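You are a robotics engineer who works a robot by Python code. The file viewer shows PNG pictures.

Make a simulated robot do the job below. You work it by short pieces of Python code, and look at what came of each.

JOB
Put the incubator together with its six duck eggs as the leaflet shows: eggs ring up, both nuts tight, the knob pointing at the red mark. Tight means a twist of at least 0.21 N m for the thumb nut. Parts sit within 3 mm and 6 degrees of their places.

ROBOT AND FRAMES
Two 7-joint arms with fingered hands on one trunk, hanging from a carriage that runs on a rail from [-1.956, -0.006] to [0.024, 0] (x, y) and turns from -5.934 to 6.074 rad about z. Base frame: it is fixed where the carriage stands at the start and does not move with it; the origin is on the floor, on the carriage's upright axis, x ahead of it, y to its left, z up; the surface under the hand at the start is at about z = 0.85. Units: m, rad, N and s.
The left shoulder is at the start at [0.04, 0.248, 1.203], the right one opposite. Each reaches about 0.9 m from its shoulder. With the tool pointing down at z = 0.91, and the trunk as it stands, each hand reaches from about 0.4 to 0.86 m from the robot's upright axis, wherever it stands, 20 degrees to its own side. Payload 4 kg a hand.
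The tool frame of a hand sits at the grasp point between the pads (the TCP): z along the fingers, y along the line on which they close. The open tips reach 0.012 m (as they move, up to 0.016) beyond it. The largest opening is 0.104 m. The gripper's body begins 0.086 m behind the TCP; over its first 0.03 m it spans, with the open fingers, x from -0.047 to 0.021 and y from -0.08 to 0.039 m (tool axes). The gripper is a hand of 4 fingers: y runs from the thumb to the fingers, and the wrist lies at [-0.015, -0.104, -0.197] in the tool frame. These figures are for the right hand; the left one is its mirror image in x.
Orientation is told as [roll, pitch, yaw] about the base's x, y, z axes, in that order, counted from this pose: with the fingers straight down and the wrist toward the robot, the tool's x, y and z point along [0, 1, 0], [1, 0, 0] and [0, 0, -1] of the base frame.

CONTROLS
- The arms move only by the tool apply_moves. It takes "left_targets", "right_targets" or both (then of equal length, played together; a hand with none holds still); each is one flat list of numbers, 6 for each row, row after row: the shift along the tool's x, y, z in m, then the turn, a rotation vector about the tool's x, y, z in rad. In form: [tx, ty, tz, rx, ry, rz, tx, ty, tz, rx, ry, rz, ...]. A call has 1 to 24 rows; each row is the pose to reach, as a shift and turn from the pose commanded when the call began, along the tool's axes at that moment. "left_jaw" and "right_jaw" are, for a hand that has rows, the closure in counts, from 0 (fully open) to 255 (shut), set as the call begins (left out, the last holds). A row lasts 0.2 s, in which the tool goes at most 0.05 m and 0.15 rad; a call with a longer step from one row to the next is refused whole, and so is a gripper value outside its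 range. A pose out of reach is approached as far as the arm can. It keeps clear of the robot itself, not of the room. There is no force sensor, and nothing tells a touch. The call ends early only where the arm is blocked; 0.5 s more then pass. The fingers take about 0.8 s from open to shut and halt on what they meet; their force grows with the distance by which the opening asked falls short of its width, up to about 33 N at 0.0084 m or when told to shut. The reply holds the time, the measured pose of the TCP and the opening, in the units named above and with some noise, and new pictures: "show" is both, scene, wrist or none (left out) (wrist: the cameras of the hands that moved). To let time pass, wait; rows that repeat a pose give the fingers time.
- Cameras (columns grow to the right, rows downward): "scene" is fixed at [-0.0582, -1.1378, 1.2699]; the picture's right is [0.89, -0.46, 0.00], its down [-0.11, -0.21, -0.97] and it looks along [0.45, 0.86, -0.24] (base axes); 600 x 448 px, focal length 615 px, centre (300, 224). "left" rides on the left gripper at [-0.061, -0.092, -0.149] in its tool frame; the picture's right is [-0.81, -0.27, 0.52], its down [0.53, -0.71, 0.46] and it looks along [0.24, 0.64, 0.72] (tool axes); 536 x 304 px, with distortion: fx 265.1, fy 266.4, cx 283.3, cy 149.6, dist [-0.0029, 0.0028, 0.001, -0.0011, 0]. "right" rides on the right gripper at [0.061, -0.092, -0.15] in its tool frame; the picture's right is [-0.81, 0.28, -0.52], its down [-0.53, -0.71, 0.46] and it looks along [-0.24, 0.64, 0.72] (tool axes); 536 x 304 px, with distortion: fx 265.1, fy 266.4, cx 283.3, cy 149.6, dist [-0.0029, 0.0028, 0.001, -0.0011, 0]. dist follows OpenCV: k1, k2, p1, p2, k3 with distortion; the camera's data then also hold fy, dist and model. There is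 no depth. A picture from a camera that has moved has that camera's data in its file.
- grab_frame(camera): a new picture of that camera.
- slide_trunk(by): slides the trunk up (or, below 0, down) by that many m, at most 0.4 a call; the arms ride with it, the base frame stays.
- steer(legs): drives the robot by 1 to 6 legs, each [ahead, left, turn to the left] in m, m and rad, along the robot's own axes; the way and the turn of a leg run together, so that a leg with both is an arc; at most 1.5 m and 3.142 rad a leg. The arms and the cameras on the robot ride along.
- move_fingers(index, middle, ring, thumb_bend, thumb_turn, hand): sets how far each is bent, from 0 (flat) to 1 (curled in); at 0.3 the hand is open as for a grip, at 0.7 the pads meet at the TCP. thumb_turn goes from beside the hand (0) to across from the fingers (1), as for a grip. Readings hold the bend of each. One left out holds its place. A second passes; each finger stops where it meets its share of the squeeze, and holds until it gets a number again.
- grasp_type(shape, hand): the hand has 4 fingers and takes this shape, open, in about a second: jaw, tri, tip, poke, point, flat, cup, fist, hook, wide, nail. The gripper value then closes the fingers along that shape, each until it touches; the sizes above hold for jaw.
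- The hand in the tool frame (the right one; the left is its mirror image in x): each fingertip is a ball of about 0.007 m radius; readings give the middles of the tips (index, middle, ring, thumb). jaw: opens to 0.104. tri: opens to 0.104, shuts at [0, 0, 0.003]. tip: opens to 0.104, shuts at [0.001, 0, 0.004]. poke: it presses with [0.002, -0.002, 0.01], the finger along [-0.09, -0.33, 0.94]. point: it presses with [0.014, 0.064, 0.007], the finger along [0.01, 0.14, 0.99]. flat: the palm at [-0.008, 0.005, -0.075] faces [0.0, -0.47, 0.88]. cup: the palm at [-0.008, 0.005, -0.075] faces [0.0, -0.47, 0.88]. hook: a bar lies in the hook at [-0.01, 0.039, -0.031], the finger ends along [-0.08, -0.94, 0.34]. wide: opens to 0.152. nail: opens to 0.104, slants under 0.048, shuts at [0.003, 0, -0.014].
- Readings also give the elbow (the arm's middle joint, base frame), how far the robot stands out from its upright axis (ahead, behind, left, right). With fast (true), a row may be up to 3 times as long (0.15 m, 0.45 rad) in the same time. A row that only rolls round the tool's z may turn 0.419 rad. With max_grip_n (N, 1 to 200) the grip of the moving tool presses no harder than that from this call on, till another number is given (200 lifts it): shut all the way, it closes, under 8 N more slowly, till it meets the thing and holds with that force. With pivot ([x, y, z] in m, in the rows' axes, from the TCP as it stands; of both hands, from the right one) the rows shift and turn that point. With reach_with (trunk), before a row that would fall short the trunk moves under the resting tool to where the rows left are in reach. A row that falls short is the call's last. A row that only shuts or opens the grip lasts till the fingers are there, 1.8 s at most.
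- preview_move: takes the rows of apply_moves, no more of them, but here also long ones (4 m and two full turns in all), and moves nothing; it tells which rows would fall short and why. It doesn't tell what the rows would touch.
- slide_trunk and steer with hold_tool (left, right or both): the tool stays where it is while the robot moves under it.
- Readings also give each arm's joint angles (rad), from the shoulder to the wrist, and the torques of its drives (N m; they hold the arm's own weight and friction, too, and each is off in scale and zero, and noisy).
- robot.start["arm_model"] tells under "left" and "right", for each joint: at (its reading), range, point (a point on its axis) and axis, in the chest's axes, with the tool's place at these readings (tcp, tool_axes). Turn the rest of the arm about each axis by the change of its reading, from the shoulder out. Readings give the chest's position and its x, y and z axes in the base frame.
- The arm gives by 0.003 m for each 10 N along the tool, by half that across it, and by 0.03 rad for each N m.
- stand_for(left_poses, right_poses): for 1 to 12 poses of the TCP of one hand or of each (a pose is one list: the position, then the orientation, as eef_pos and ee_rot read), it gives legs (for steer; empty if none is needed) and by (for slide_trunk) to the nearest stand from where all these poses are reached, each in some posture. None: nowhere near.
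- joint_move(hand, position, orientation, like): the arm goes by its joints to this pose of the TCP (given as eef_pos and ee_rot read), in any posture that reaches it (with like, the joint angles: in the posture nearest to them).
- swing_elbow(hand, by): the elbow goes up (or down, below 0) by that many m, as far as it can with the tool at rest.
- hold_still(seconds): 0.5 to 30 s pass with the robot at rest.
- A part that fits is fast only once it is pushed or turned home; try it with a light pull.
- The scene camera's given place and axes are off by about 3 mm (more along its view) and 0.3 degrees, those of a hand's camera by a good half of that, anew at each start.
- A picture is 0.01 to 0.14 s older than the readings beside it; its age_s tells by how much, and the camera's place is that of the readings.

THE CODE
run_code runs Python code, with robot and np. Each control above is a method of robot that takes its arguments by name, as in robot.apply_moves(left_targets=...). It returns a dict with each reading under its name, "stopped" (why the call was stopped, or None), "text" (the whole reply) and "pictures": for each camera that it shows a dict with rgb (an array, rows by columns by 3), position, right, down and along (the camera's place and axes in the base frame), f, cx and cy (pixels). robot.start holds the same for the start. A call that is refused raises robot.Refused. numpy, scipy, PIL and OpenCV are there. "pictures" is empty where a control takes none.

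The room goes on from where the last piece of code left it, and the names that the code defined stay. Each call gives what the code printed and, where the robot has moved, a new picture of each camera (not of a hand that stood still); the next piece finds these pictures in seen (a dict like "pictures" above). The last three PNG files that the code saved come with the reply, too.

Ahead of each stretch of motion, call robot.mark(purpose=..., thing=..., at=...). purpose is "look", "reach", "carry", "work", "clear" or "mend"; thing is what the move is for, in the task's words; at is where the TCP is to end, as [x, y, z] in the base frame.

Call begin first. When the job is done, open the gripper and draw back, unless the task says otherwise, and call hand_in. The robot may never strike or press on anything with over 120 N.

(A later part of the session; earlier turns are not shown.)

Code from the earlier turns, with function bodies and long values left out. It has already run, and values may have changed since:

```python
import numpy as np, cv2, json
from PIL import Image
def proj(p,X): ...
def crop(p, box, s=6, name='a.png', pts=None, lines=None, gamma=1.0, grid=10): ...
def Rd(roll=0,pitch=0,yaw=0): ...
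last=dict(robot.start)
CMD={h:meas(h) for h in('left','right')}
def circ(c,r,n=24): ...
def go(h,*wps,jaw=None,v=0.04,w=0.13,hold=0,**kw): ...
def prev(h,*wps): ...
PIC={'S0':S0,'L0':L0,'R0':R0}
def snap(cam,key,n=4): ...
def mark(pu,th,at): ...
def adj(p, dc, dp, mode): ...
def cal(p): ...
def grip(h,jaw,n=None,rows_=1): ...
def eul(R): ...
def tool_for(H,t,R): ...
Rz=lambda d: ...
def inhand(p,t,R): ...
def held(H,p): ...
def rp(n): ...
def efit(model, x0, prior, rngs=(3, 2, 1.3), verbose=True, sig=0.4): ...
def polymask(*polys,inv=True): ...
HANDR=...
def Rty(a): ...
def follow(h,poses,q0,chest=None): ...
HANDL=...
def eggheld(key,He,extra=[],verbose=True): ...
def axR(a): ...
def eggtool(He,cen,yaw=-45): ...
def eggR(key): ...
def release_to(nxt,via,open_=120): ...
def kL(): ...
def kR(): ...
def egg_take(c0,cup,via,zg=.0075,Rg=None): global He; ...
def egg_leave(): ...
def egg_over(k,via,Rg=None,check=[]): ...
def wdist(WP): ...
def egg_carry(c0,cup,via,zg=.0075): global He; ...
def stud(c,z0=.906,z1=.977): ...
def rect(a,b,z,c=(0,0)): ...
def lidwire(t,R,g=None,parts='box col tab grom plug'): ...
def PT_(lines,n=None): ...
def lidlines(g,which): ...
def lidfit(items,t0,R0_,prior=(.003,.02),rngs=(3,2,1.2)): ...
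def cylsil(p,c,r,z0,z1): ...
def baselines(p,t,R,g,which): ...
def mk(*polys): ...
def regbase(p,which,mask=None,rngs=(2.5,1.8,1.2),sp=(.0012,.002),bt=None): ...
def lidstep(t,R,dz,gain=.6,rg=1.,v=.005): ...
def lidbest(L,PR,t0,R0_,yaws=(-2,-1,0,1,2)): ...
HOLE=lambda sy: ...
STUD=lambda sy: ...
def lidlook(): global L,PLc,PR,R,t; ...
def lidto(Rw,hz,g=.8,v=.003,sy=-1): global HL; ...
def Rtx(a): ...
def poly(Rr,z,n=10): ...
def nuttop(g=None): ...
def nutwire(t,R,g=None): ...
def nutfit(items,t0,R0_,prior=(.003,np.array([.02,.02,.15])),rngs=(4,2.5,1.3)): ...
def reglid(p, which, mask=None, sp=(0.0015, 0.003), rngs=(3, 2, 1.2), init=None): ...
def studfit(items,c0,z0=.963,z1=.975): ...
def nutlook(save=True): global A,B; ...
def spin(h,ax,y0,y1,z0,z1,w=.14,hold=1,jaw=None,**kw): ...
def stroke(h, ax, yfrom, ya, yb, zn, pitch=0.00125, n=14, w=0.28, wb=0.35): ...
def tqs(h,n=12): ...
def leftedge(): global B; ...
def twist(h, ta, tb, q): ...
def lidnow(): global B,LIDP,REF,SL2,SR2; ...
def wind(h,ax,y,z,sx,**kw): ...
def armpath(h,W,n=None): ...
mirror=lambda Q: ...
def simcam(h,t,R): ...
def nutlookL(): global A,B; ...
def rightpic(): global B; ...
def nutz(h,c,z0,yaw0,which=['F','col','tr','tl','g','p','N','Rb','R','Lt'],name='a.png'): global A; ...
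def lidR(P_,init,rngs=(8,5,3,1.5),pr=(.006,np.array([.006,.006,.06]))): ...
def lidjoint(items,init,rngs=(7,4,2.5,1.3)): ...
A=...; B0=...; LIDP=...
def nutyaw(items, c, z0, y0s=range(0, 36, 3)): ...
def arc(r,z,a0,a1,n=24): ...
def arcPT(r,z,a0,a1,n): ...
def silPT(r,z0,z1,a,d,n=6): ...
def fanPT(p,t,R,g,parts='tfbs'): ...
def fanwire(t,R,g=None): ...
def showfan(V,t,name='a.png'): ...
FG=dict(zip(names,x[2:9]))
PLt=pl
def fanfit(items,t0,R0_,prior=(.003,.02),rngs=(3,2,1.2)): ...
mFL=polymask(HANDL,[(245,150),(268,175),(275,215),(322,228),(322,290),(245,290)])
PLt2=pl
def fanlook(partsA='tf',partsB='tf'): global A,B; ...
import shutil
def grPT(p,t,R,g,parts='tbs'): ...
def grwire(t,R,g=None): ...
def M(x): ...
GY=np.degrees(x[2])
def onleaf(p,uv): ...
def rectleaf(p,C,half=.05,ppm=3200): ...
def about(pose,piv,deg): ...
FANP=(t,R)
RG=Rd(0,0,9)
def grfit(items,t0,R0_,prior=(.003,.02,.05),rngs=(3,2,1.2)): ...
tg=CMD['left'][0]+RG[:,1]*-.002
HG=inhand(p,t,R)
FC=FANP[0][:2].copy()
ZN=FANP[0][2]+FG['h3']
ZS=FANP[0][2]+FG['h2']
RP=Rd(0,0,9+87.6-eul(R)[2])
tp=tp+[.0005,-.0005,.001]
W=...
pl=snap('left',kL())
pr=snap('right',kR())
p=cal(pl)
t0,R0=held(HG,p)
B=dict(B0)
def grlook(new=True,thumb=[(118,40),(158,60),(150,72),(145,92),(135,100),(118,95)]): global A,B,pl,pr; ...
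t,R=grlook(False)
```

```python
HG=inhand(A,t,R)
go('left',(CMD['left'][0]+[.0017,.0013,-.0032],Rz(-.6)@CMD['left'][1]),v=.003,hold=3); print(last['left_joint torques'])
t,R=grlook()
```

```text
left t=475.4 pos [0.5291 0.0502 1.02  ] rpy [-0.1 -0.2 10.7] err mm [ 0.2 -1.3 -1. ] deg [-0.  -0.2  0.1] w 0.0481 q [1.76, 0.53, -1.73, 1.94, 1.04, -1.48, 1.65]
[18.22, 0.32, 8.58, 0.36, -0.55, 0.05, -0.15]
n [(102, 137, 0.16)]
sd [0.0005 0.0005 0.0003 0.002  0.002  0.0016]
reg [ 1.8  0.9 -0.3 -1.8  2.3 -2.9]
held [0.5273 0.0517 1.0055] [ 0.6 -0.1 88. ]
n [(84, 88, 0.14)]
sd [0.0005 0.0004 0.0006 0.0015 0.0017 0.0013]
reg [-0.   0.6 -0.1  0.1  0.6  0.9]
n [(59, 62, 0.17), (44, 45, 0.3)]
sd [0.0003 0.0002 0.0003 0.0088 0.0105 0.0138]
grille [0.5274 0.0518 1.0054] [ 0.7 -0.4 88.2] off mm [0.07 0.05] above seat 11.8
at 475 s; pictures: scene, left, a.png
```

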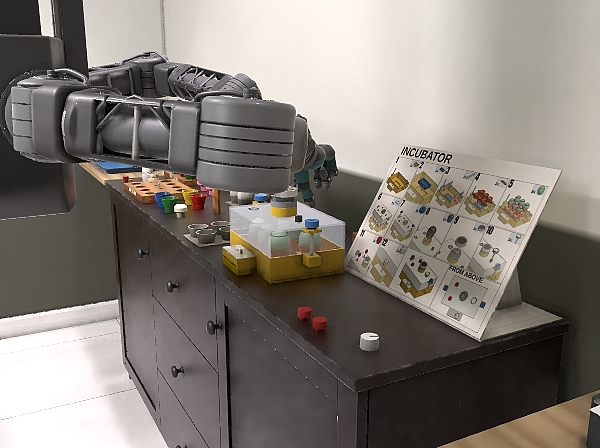

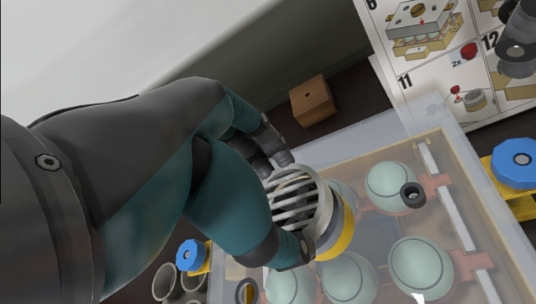

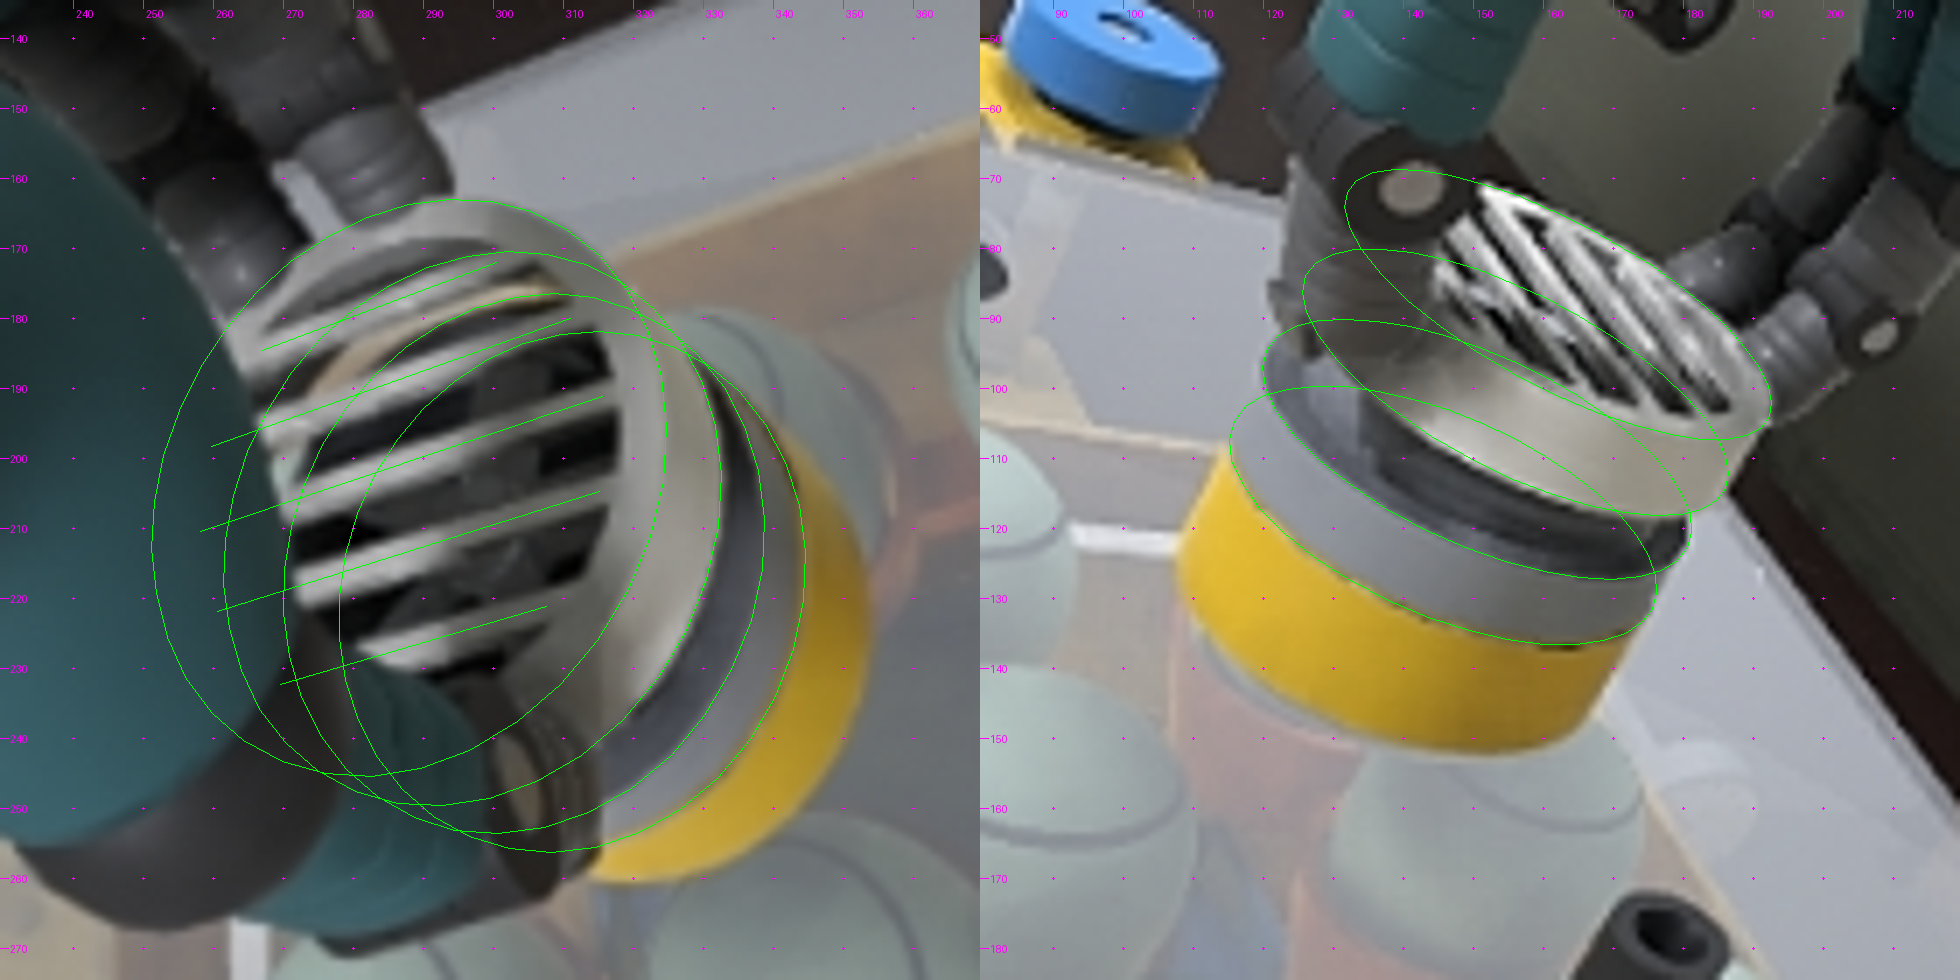

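```python
t_free=last['left_joint torques']; c0=CMD['left'][0].copy(); zseat=c0[2]-(t[2]-ZS)
r=go('left',(c0+[0,-.0002,-.0098],None),v=.0017,hold=2); print(last['left_joint torques'],last['left_fingertips']); twist('left',r['left_joint torques'],t_free,r['left_joint angles'])
t,R=grlook(thumb=[(112,45),(155,65),(148,80),(141,102),(131,110),(112,105)])
```

```text
left t=477.3 pos [0.5284 0.0505 1.0113] rpy [-0.1 -0.2 10.7] err mm [-0.5 -0.8  0.1] deg [-0.1 -0.2  0.1] w 0.0481 q [1.74, 0.53, -1.74, 1.95, 1.03, -1.47, 1.66]
[17.67, 0.0, 8.34, 0.73, -0.56, 0.02, -0.19] [[-0.0089, 0.0302, 0.0037], [0.0093, 0.0305, 0.0038], [0.0254, -0.0049, -0.0659], [-0.0007, -0.0342, 0.0033]]
wrench by the hand [-0.04  0.04 -0.61  0.02 -0.04 -0.03] sd [0.58 0.46 0.71 0.08 0.08 0.06]
n [(100, 137, 0.12)]
sd [0.0005 0.0005 0.0003 0.0019 0.002  0.0015]
reg [ 0.9 -0.6  0.1 -0.6  1.1 -2.6]
held [0.5272 0.0519 0.9965] [ 0.5 -0.  88. ]
n [(84, 88, 0.14)]
sd [0.0005 0.0004 0.0006 0.0015 0.0017 0.0013]
reg [-0.   0.6 -0.1  0.1  0.6  0.9]
n [(56, 62, 0.13), (40, 42, 0.32)]
sd [0.0003 0.0002 0.0003 0.0093 0.0115 0.0135]
grille [0.5272 0.052  0.9964] [ 0.5 -0.3 88.2] off mm [-0.11  0.26] above seat 2.8
at 477 s; pictures: scene, left, a.png
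```

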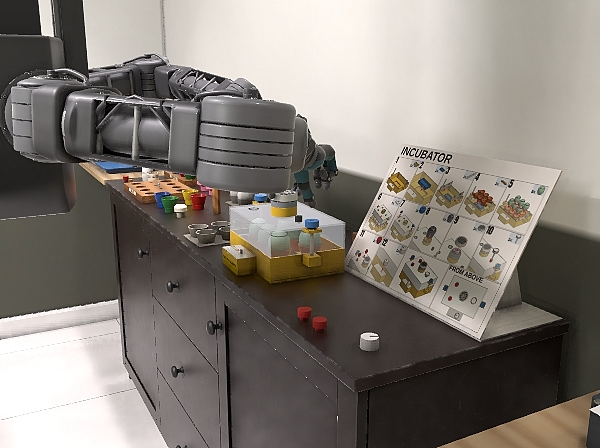

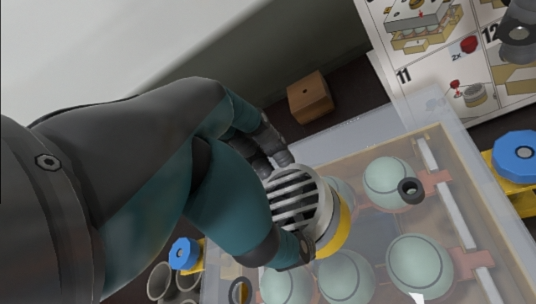

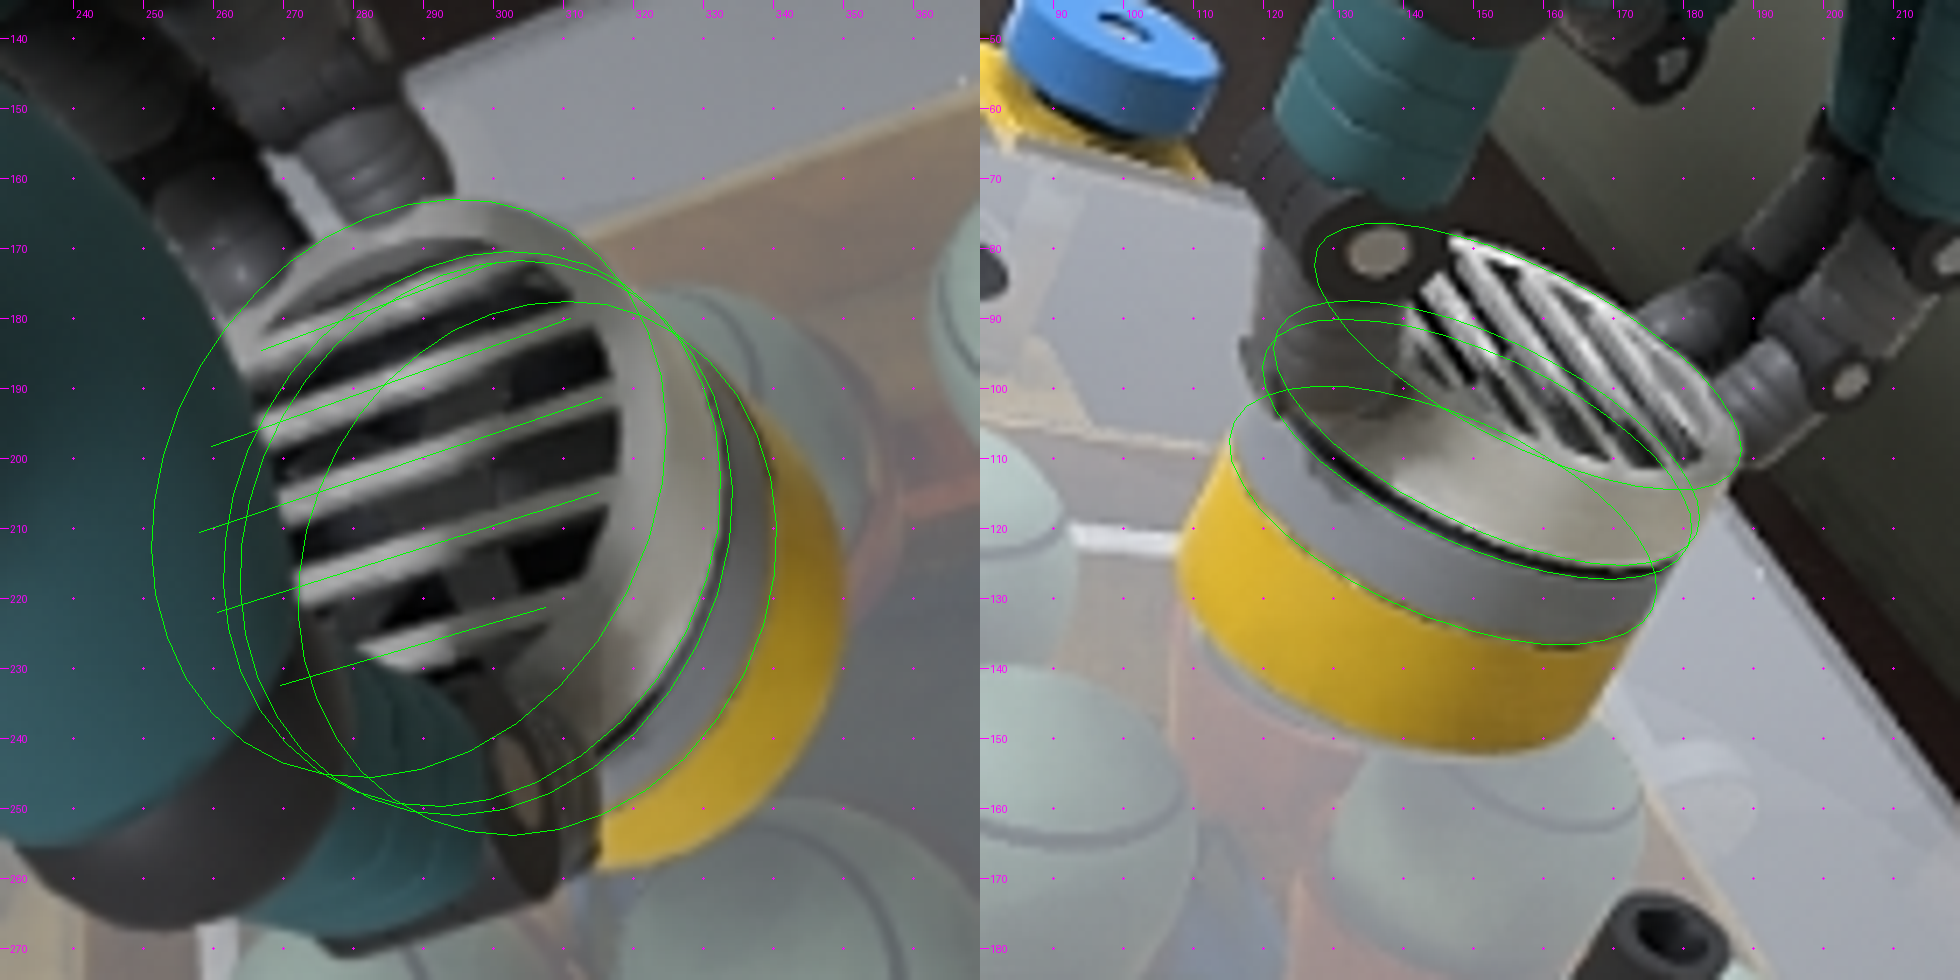

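```python
mark('work','grille',(*c0[:2],zseat))
TH=[(110,48),(153,68),(146,83),(139,105),(129,113),(110,108)]
r=go('left',((c0[0],c0[1]-.0002,zseat-.008),None),v=.0025,hold=2,jaw=255,max_grip_n=20); print(last['left_joint torques'],last['left_fingertips']); twist('left',r['left_joint torques'],t_free,r['left_joint angles'])
t,R=grlook(thumb=TH); shutil.copy('a.png','b.png')
r=go('left',((c0[0],c0[1]-.0002,zseat+.0015),None),v=.004,hold=3); twist('left',r['left_joint torques'],t_free,r['left_joint angles'])
t,R=grlook(thumb=TH)
```

```text
left t=478.9 pos [0.5305 0.0514 1.0079] rpy [-0.4 -0.3 10.8] err mm [1.6 0.1 6.7] deg [-0.3 -0.4  0.2] w 0.047 q [1.73, 0.53, -1.74, 1.95, 1.01, -1.47, 1.67]
[11.96, -0.04, 3.65, 0.26, 0.07, 0.45, -0.16] [[-0.0083, 0.03, 0.0038], [0.0095, 0.0296, 0.0029], [0.0247, -0.0046, -0.0656], [-0.0001, -0.0349, 0.0031]]
wrench by the hand [  4.01  -1.71 -13.63   0.    -0.03  -0.02] sd [0.59 0.47 0.71 0.08 0.08 0.06]
n [(96, 137, 0.16)]
sd [0.0005 0.0005 0.0003 0.0019 0.002  0.0016]
reg [ 0.9 -1.2 -0.4 -0.6  0.6 -3.9]
held [0.5282 0.0518 0.9927] [ 0.4  0.1 88. ]
n [(84, 88, 0.16)]
sd [0.0005 0.0004 0.0006 0.0015 0.0017 0.0014]
reg [-0.3  0.5  0.2  0.2  0.4  0.9]
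n [(58, 62, 0.15), (41, 44, 0.35)]
sd [0.0003 0.0002 0.0004 0.0113 0.0104 0.0134]
grille [0.5273 0.052  0.9941] [ 0.1  0.2 88.9] off mm [0.   0.24] above seat 0.5
left t=480.4 pos [0.528  0.052  1.0106] rpy [-0.2 -0.1 10.7] err mm [-0.9  0.7 -0.1] deg [-0.2 -0.1  0.1] w 0.0465 q [1.74, 0.53, -1.74, 1.95, 1.02, -1.48, 1.66]
wrench by the hand [-0.11  0.14  1.03 -0.   -0.   -0.05] sd [0.58 0.46 0.71 0.08 0.08 0.06]
n [(98, 137, 0.16)]
sd [0.0005 0.0005 0.0003 0.0019 0.002  0.0016]
reg [ 0.7 -0.8 -0.  -0.6  0.2 -3.7]
held [0.527  0.0521 0.9957] [ 0.6 -0.  88. ]
n [(84, 88, 0.14)]
sd [0.0005 0.0004 0.0006 0.0015 0.0017 0.0013]
reg [ 0.1  0.6 -0.1  0.1  0.5  1.1]
n [(55, 62, 0.15), (41, 42, 0.29)]
sd [0.0003 0.0002 0.0003 0.0093 0.0112 0.0135]
grille [0.5267 0.0523 0.9959] [-0.1  0.3 88.6] off mm [-0.68  0.51] above seat 2.3
at 480 s; pictures: scene, b.png, a.png
```

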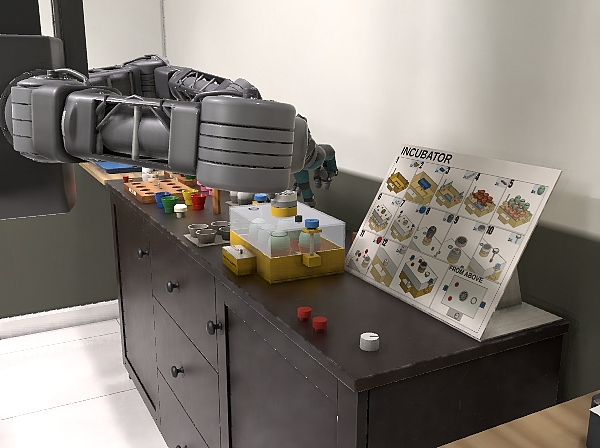

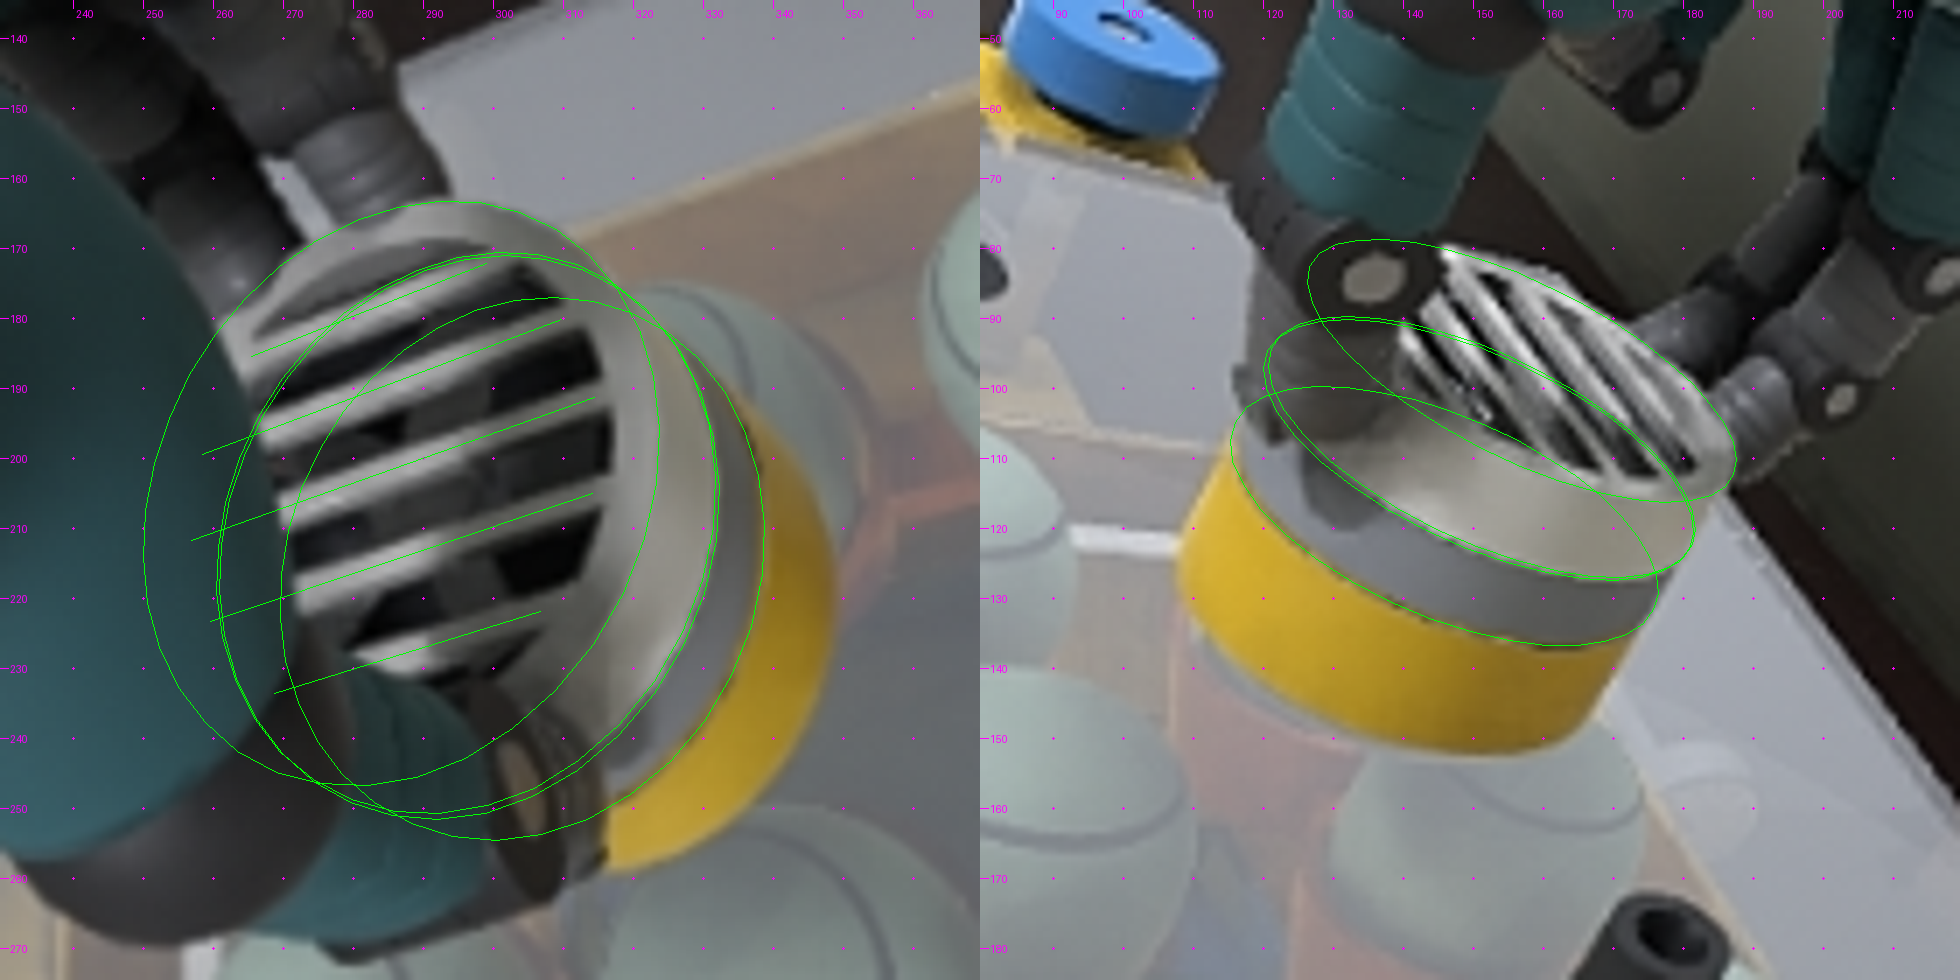

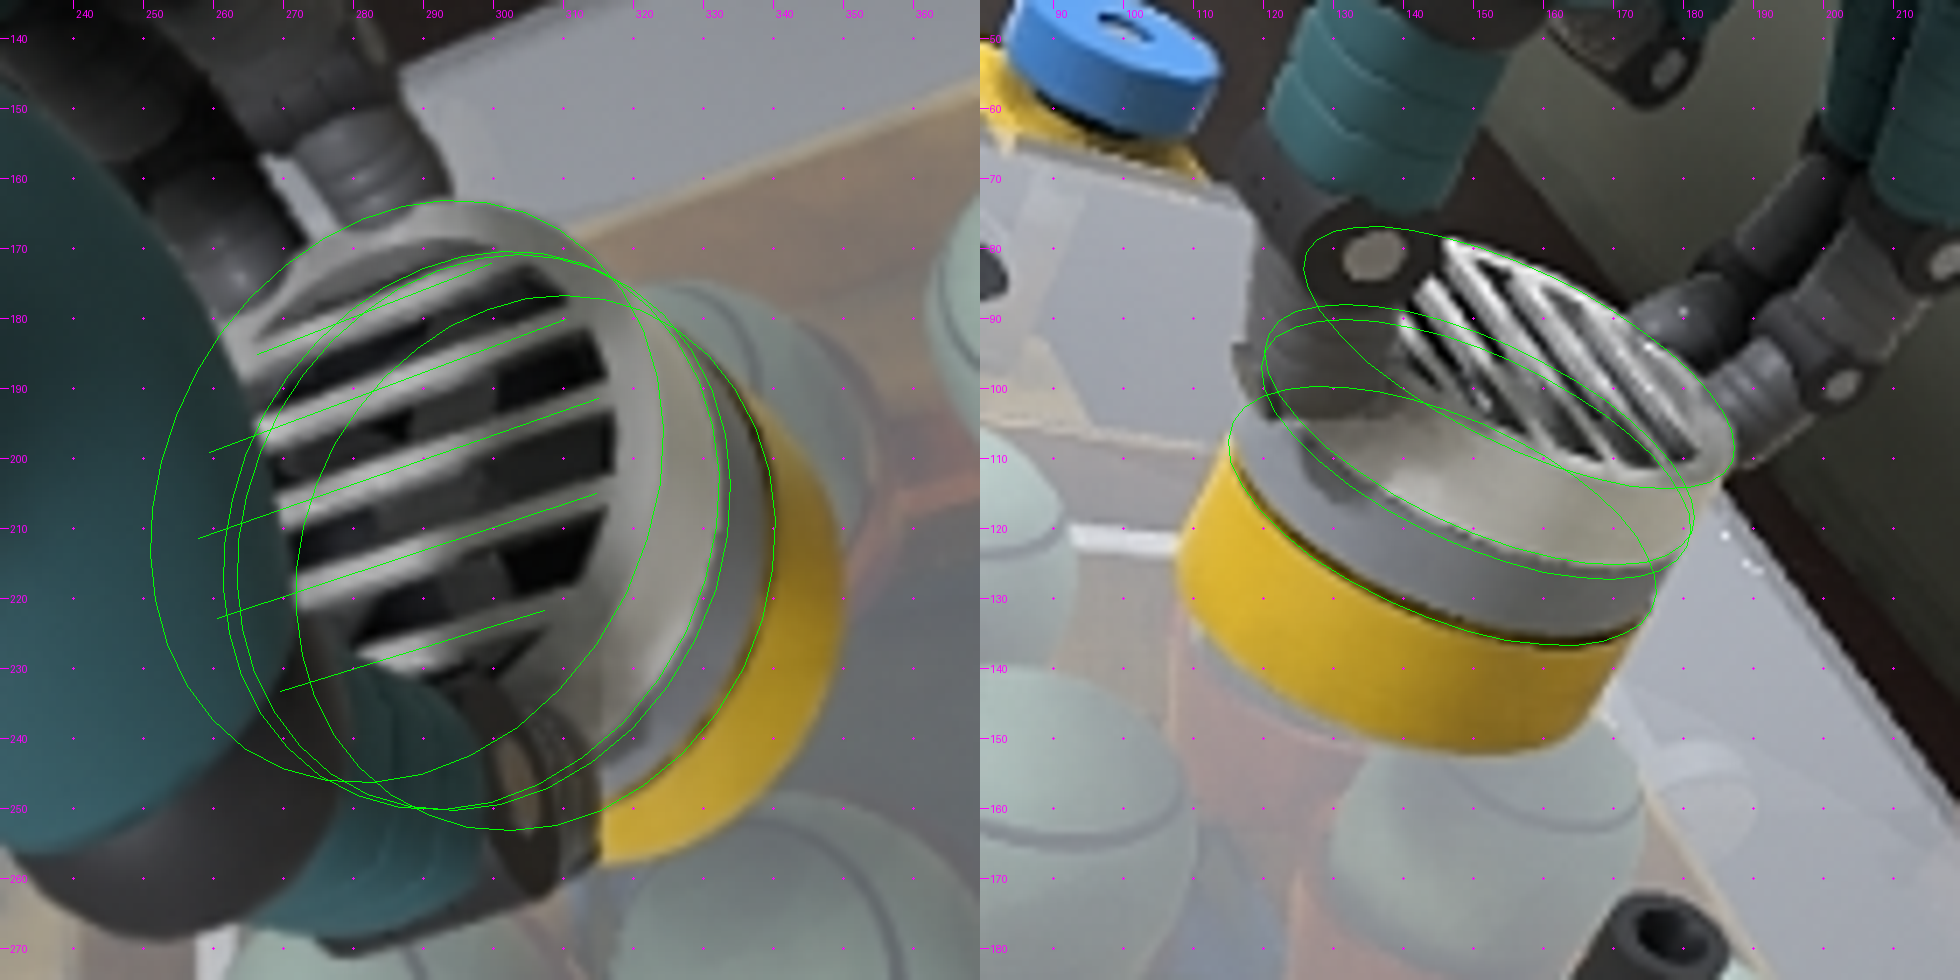

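```python
r=go('left',((c0[0]+.0001,c0[1]-.0004,zseat-.004),Rz(-.5)@CMD['left'][1]),v=.003,hold=1); twist('left',r['left_joint torques'],t_free,r['left_joint angles'])
mark('clear','grille',(*c0[:2],1.04))
r=go('left',((c0[0],c0[1]-.0003,zseat-.001),None),jaw=80,hold=1)
t,R=grlook(thumb=[(100,48),(140,68),(135,83),(128,105),(100,108)]); GRP=(t,R)
crop(cal(PLt),(370,170,480,300),8,'b.png',gamma=.8)
crop(cal(PLt2),(360,155,470,295),8,'c.png',gamma=.8)
```

```text
left t=481.5 pos [0.5286 0.0506 1.0083] rpy [-0.4 -0.2 10.1] err mm [-0.4 -0.5  3.1] deg [-0.4 -0.3  0. ] w 0.0465 q [1.74, 0.53, -1.75, 1.95, 1.01, -1.46, 1.66]
wrench by the hand [-0.92  0.67 -4.38  0.03 -0.04 -0.  ] sd [0.59 0.47 0.71 0.08 0.08 0.06]
left t=482.3 pos [0.5271 0.052  1.0087] rpy [-0.2 -0.1 10.2] err mm [-1.8  0.8  0.5] deg [-0.2 -0.2  0.1] w 0.0692 q [1.74, 0.53, -1.75, 1.95, 1.02, -1.46, 1.66]
n [(97, 137, 0.14)]
sd [0.0005 0.0005 0.0003 0.0019 0.0021 0.0015]
reg [ 0.9 -0.5 -0.7 -0.6  1.6 -2.9]
held [0.5264 0.0521 0.9935] [ 0.5 -0.  87.5]
n [(84, 88, 0.15)]
sd [0.0005 0.0004 0.0006 0.0015 0.0017 0.0013]
reg [-0.1  0.6 -0.1  0.3  0.5  0.9]
n [(55, 62, 0.13), (50, 51, 0.24)]
sd [0.0002 0.0002 0.0003 0.0084 0.0084 0.0133]
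grille [0.5264 0.0521 0.9945] [ 0.1 -0.2 87.8] off mm [-0.92  0.3 ] above seat 0.9
at 482 s; pictures: scene, left, a.png, b.png, c.png
```

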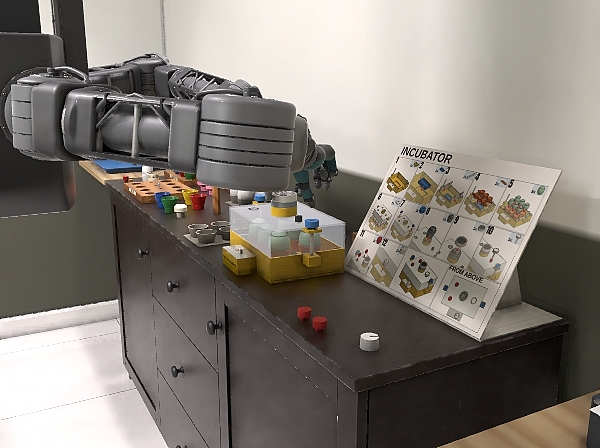

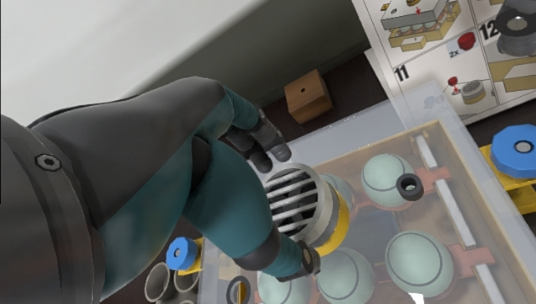

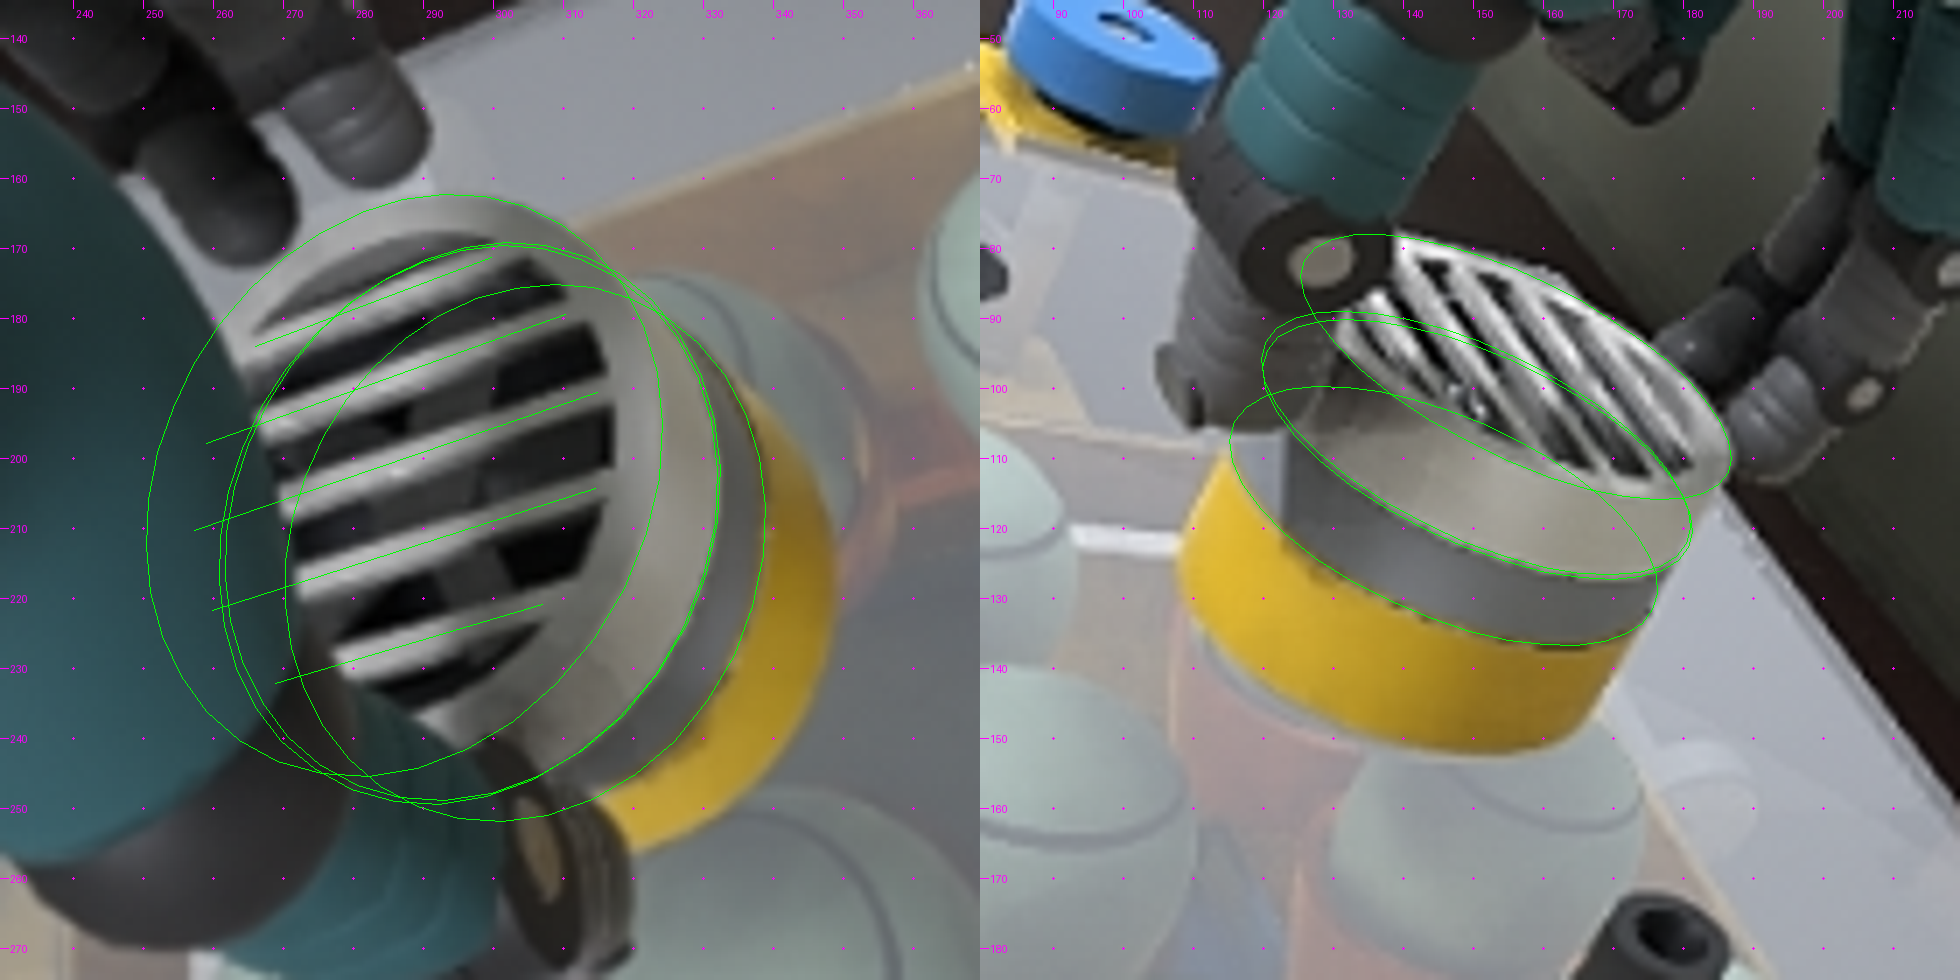

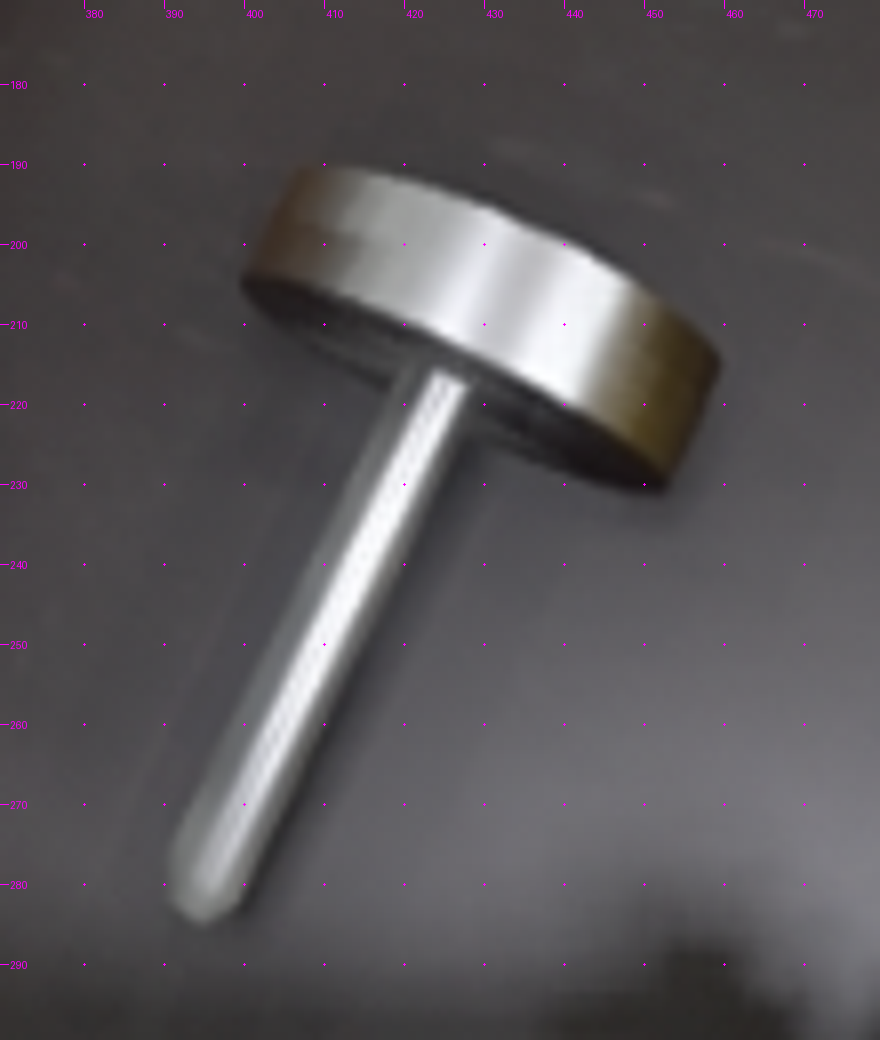

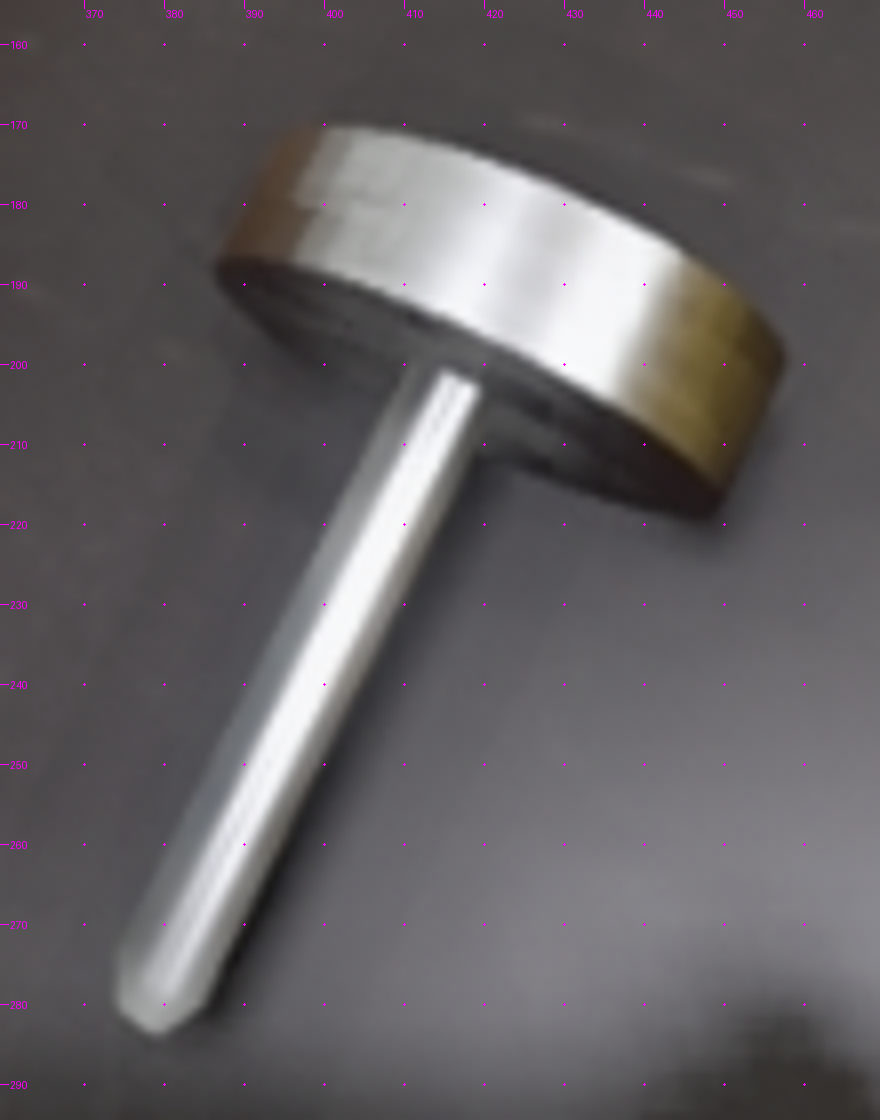

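```python
def thPT(p,t,R,g,parts='dsr'):
    # frame: origin at the middle of the dial's underside, z toward the dial's face, the stem along -z
    v=R.T@(np.array(p['position'])-t); a=np.arctan2(v[1],v[0]); d=np.hypot(v[0],v[1]); L=[]
    b=np.arccos(min(g['R']/d,1))
    if 'd' in parts:
        L+=[arcPT(g['R'],0,a-b*.95,a+b*.95,20),arcPT(g['R'],g['h'],a-b*.95,a+b*.95,20),silPT(g['R'],.0015,g['h']-.0015,a,d,4)]
    if 'r' in parts:
        if v[2]>g['h']: L+=[arcPT(g['R'],g['h'],a+b*1.1,a+2*np.pi-b*1.1,20)]
    if 's' in parts: L+=[silPT(g['r'],-g['L']+.007,-.014,a,d,14)]
    P_=np.concatenate([l[0] for l in L]); T_=np.concatenate([l[1] for l in L]); return t+P_@R.T,T_@R.T
def thwire(t,R,g=None):
    g=g or TG; L=[circ((0,0,0),g['R'],36),circ((0,0,g['h']),g['R'],36),circ((0,0,-g['L']+.004),g['r'],12),circ((0,0,0),g['r'],12),[(0,0,0),(0,0,-g['L'])]]
    return [[t+R@np.array(q) for q in l] for l in L]
def thR(yaw,pit):
    z=np.array([np.cos(yaw)*np.cos(pit),np.sin(yaw)*np.cos(pit),np.sin(pit)]); x=np.cross([0,0,1.],z); x/=np.linalg.norm(x); return np.c_[x,np.cross(z,x),z]
TG=dict(R=.019,h=.012,r=.0035,L=.056); TT=np.array([.6625,.101,.869]); TR=thR(-np.pi/2,0)
V=[cal(PLt),cal(PLt2),cal(PIC['R42']),cal(PIC['R43'])]
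def showth(V,t,R,name='a.png'):
    ims=[]
    for p in V:
        u=proj(p,(t-R[:,2]*.022)[None])[0]; hw=max(45,int(265*.048/np.linalg.norm(np.array(p['position'])-t)*1.25)); ims.append(crop(p,(u[0]-hw,u[1]-hw,u[0]+hw,u[1]+hw),480/(2*hw),None,lines=thwire(t,R),gamma=.75))
    im=Image.new('RGB',(490*len(ims),490)); [im.paste(m,(490*i,0)) for i,m in enumerate(ims)]; im.save(name)
showth(V,TT,TR)
```

```text
at 482 s; pictures: a.png
```

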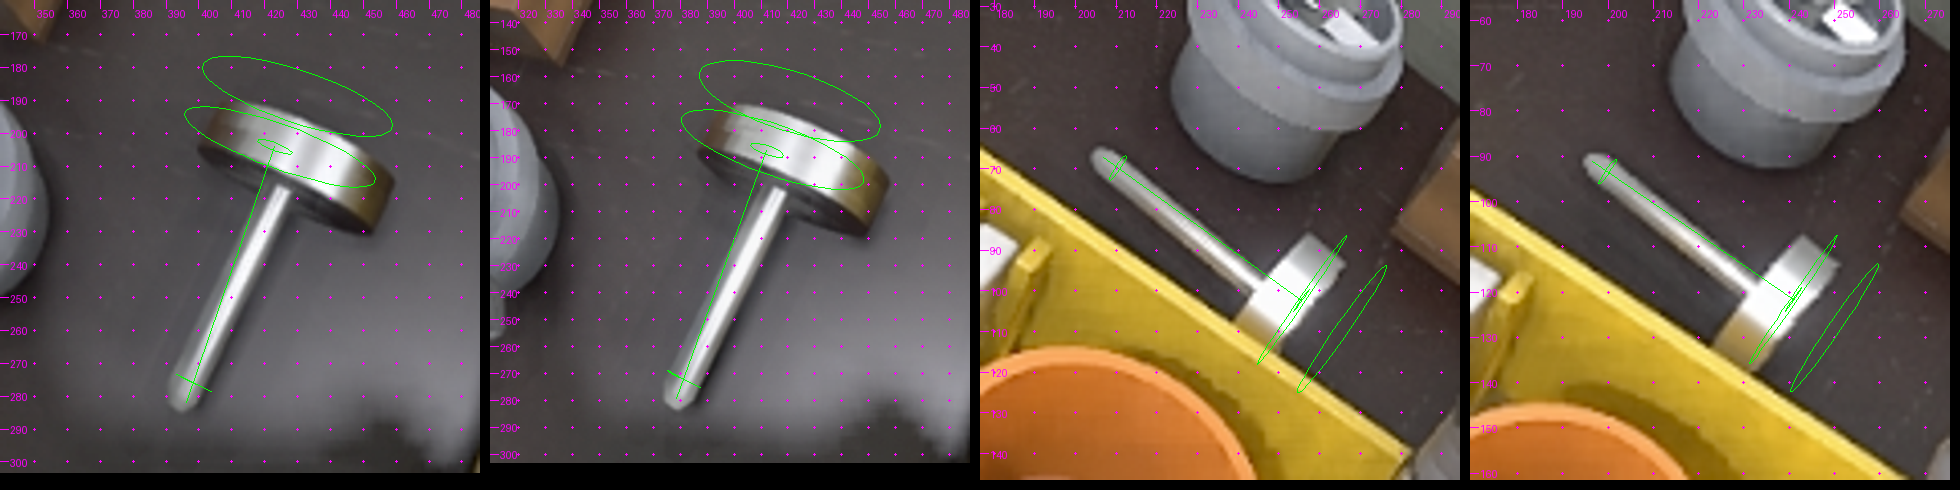

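```python
TG=dict(R=.0185,h=.011,r=.003,L=.050); TT=np.array([.6595,.1095,.8685]); ya=np.radians(-95)
def M(x):
    g=dict(R=x[4],h=x[5],r=x[6],L=.050); t=np.r_[x[:2],.85+x[4]]; R=thR(x[2],x[3]); o=[]
    for i,p in enumerate(V):
        q=adj(p,np.zeros(6),np.r_[0,0,0,x[7+2*i:9+2*i],0],'given'); o.append((q,*thPT(p,t,R,g,'ds')))
    return o
x=efit(M,np.r_[TT[:2],ya,0,.0185,.011,.003,np.zeros(8)],[.003,.003,.08,.01,.002,.002,.001]+[.003]*8,(4,2.5,1.5,1.1))
TG=dict(R=x[4],h=x[5],r=x[6],L=.05); TT=np.r_[x[:2],.85+x[4]]; TR=thR(x[2],x[3]); print(TT,np.degrees(x[2:4]),TG)
VV=[m[0] for m in M(x)]
# stem's length from its tip in the two near views
for q,uv in zip(VV[:2],[(394.5,285),(379,284)]):
    Ls=np.linspace(.04,.07,301); d=np.linalg.norm(proj(q,TT-Ls[:,None]*TR[:,2])-uv,axis=1); print(Ls[d.argmin()],d.min())
TG['L']=Ls[d.argmin()]
showth(VV,TT,TR)
```

```text
n [(64, 76, 0.11), (63, 76, 0.1), (67, 76, 0.11), (76, 76, 0.15)]
sd [0.0004 0.0003 0.0046 0.0071 0.0001 0.0001 0.0001 0.0017 0.0017 0.002  0.0021 0.0012 0.0013 0.0011 0.0012]
[0.6587 0.1093 0.8679] [-96.5843  -0.185 ] {'R': np.float64(0.017882947794489446), 'h': np.float64(0.011244520200453998), 'r': np.float64(0.0019396103834693518), 'L': 0.05}
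0.0502 3.008736196076042
0.0504 4.254605109101901
at 482 s; pictures: a.png
```

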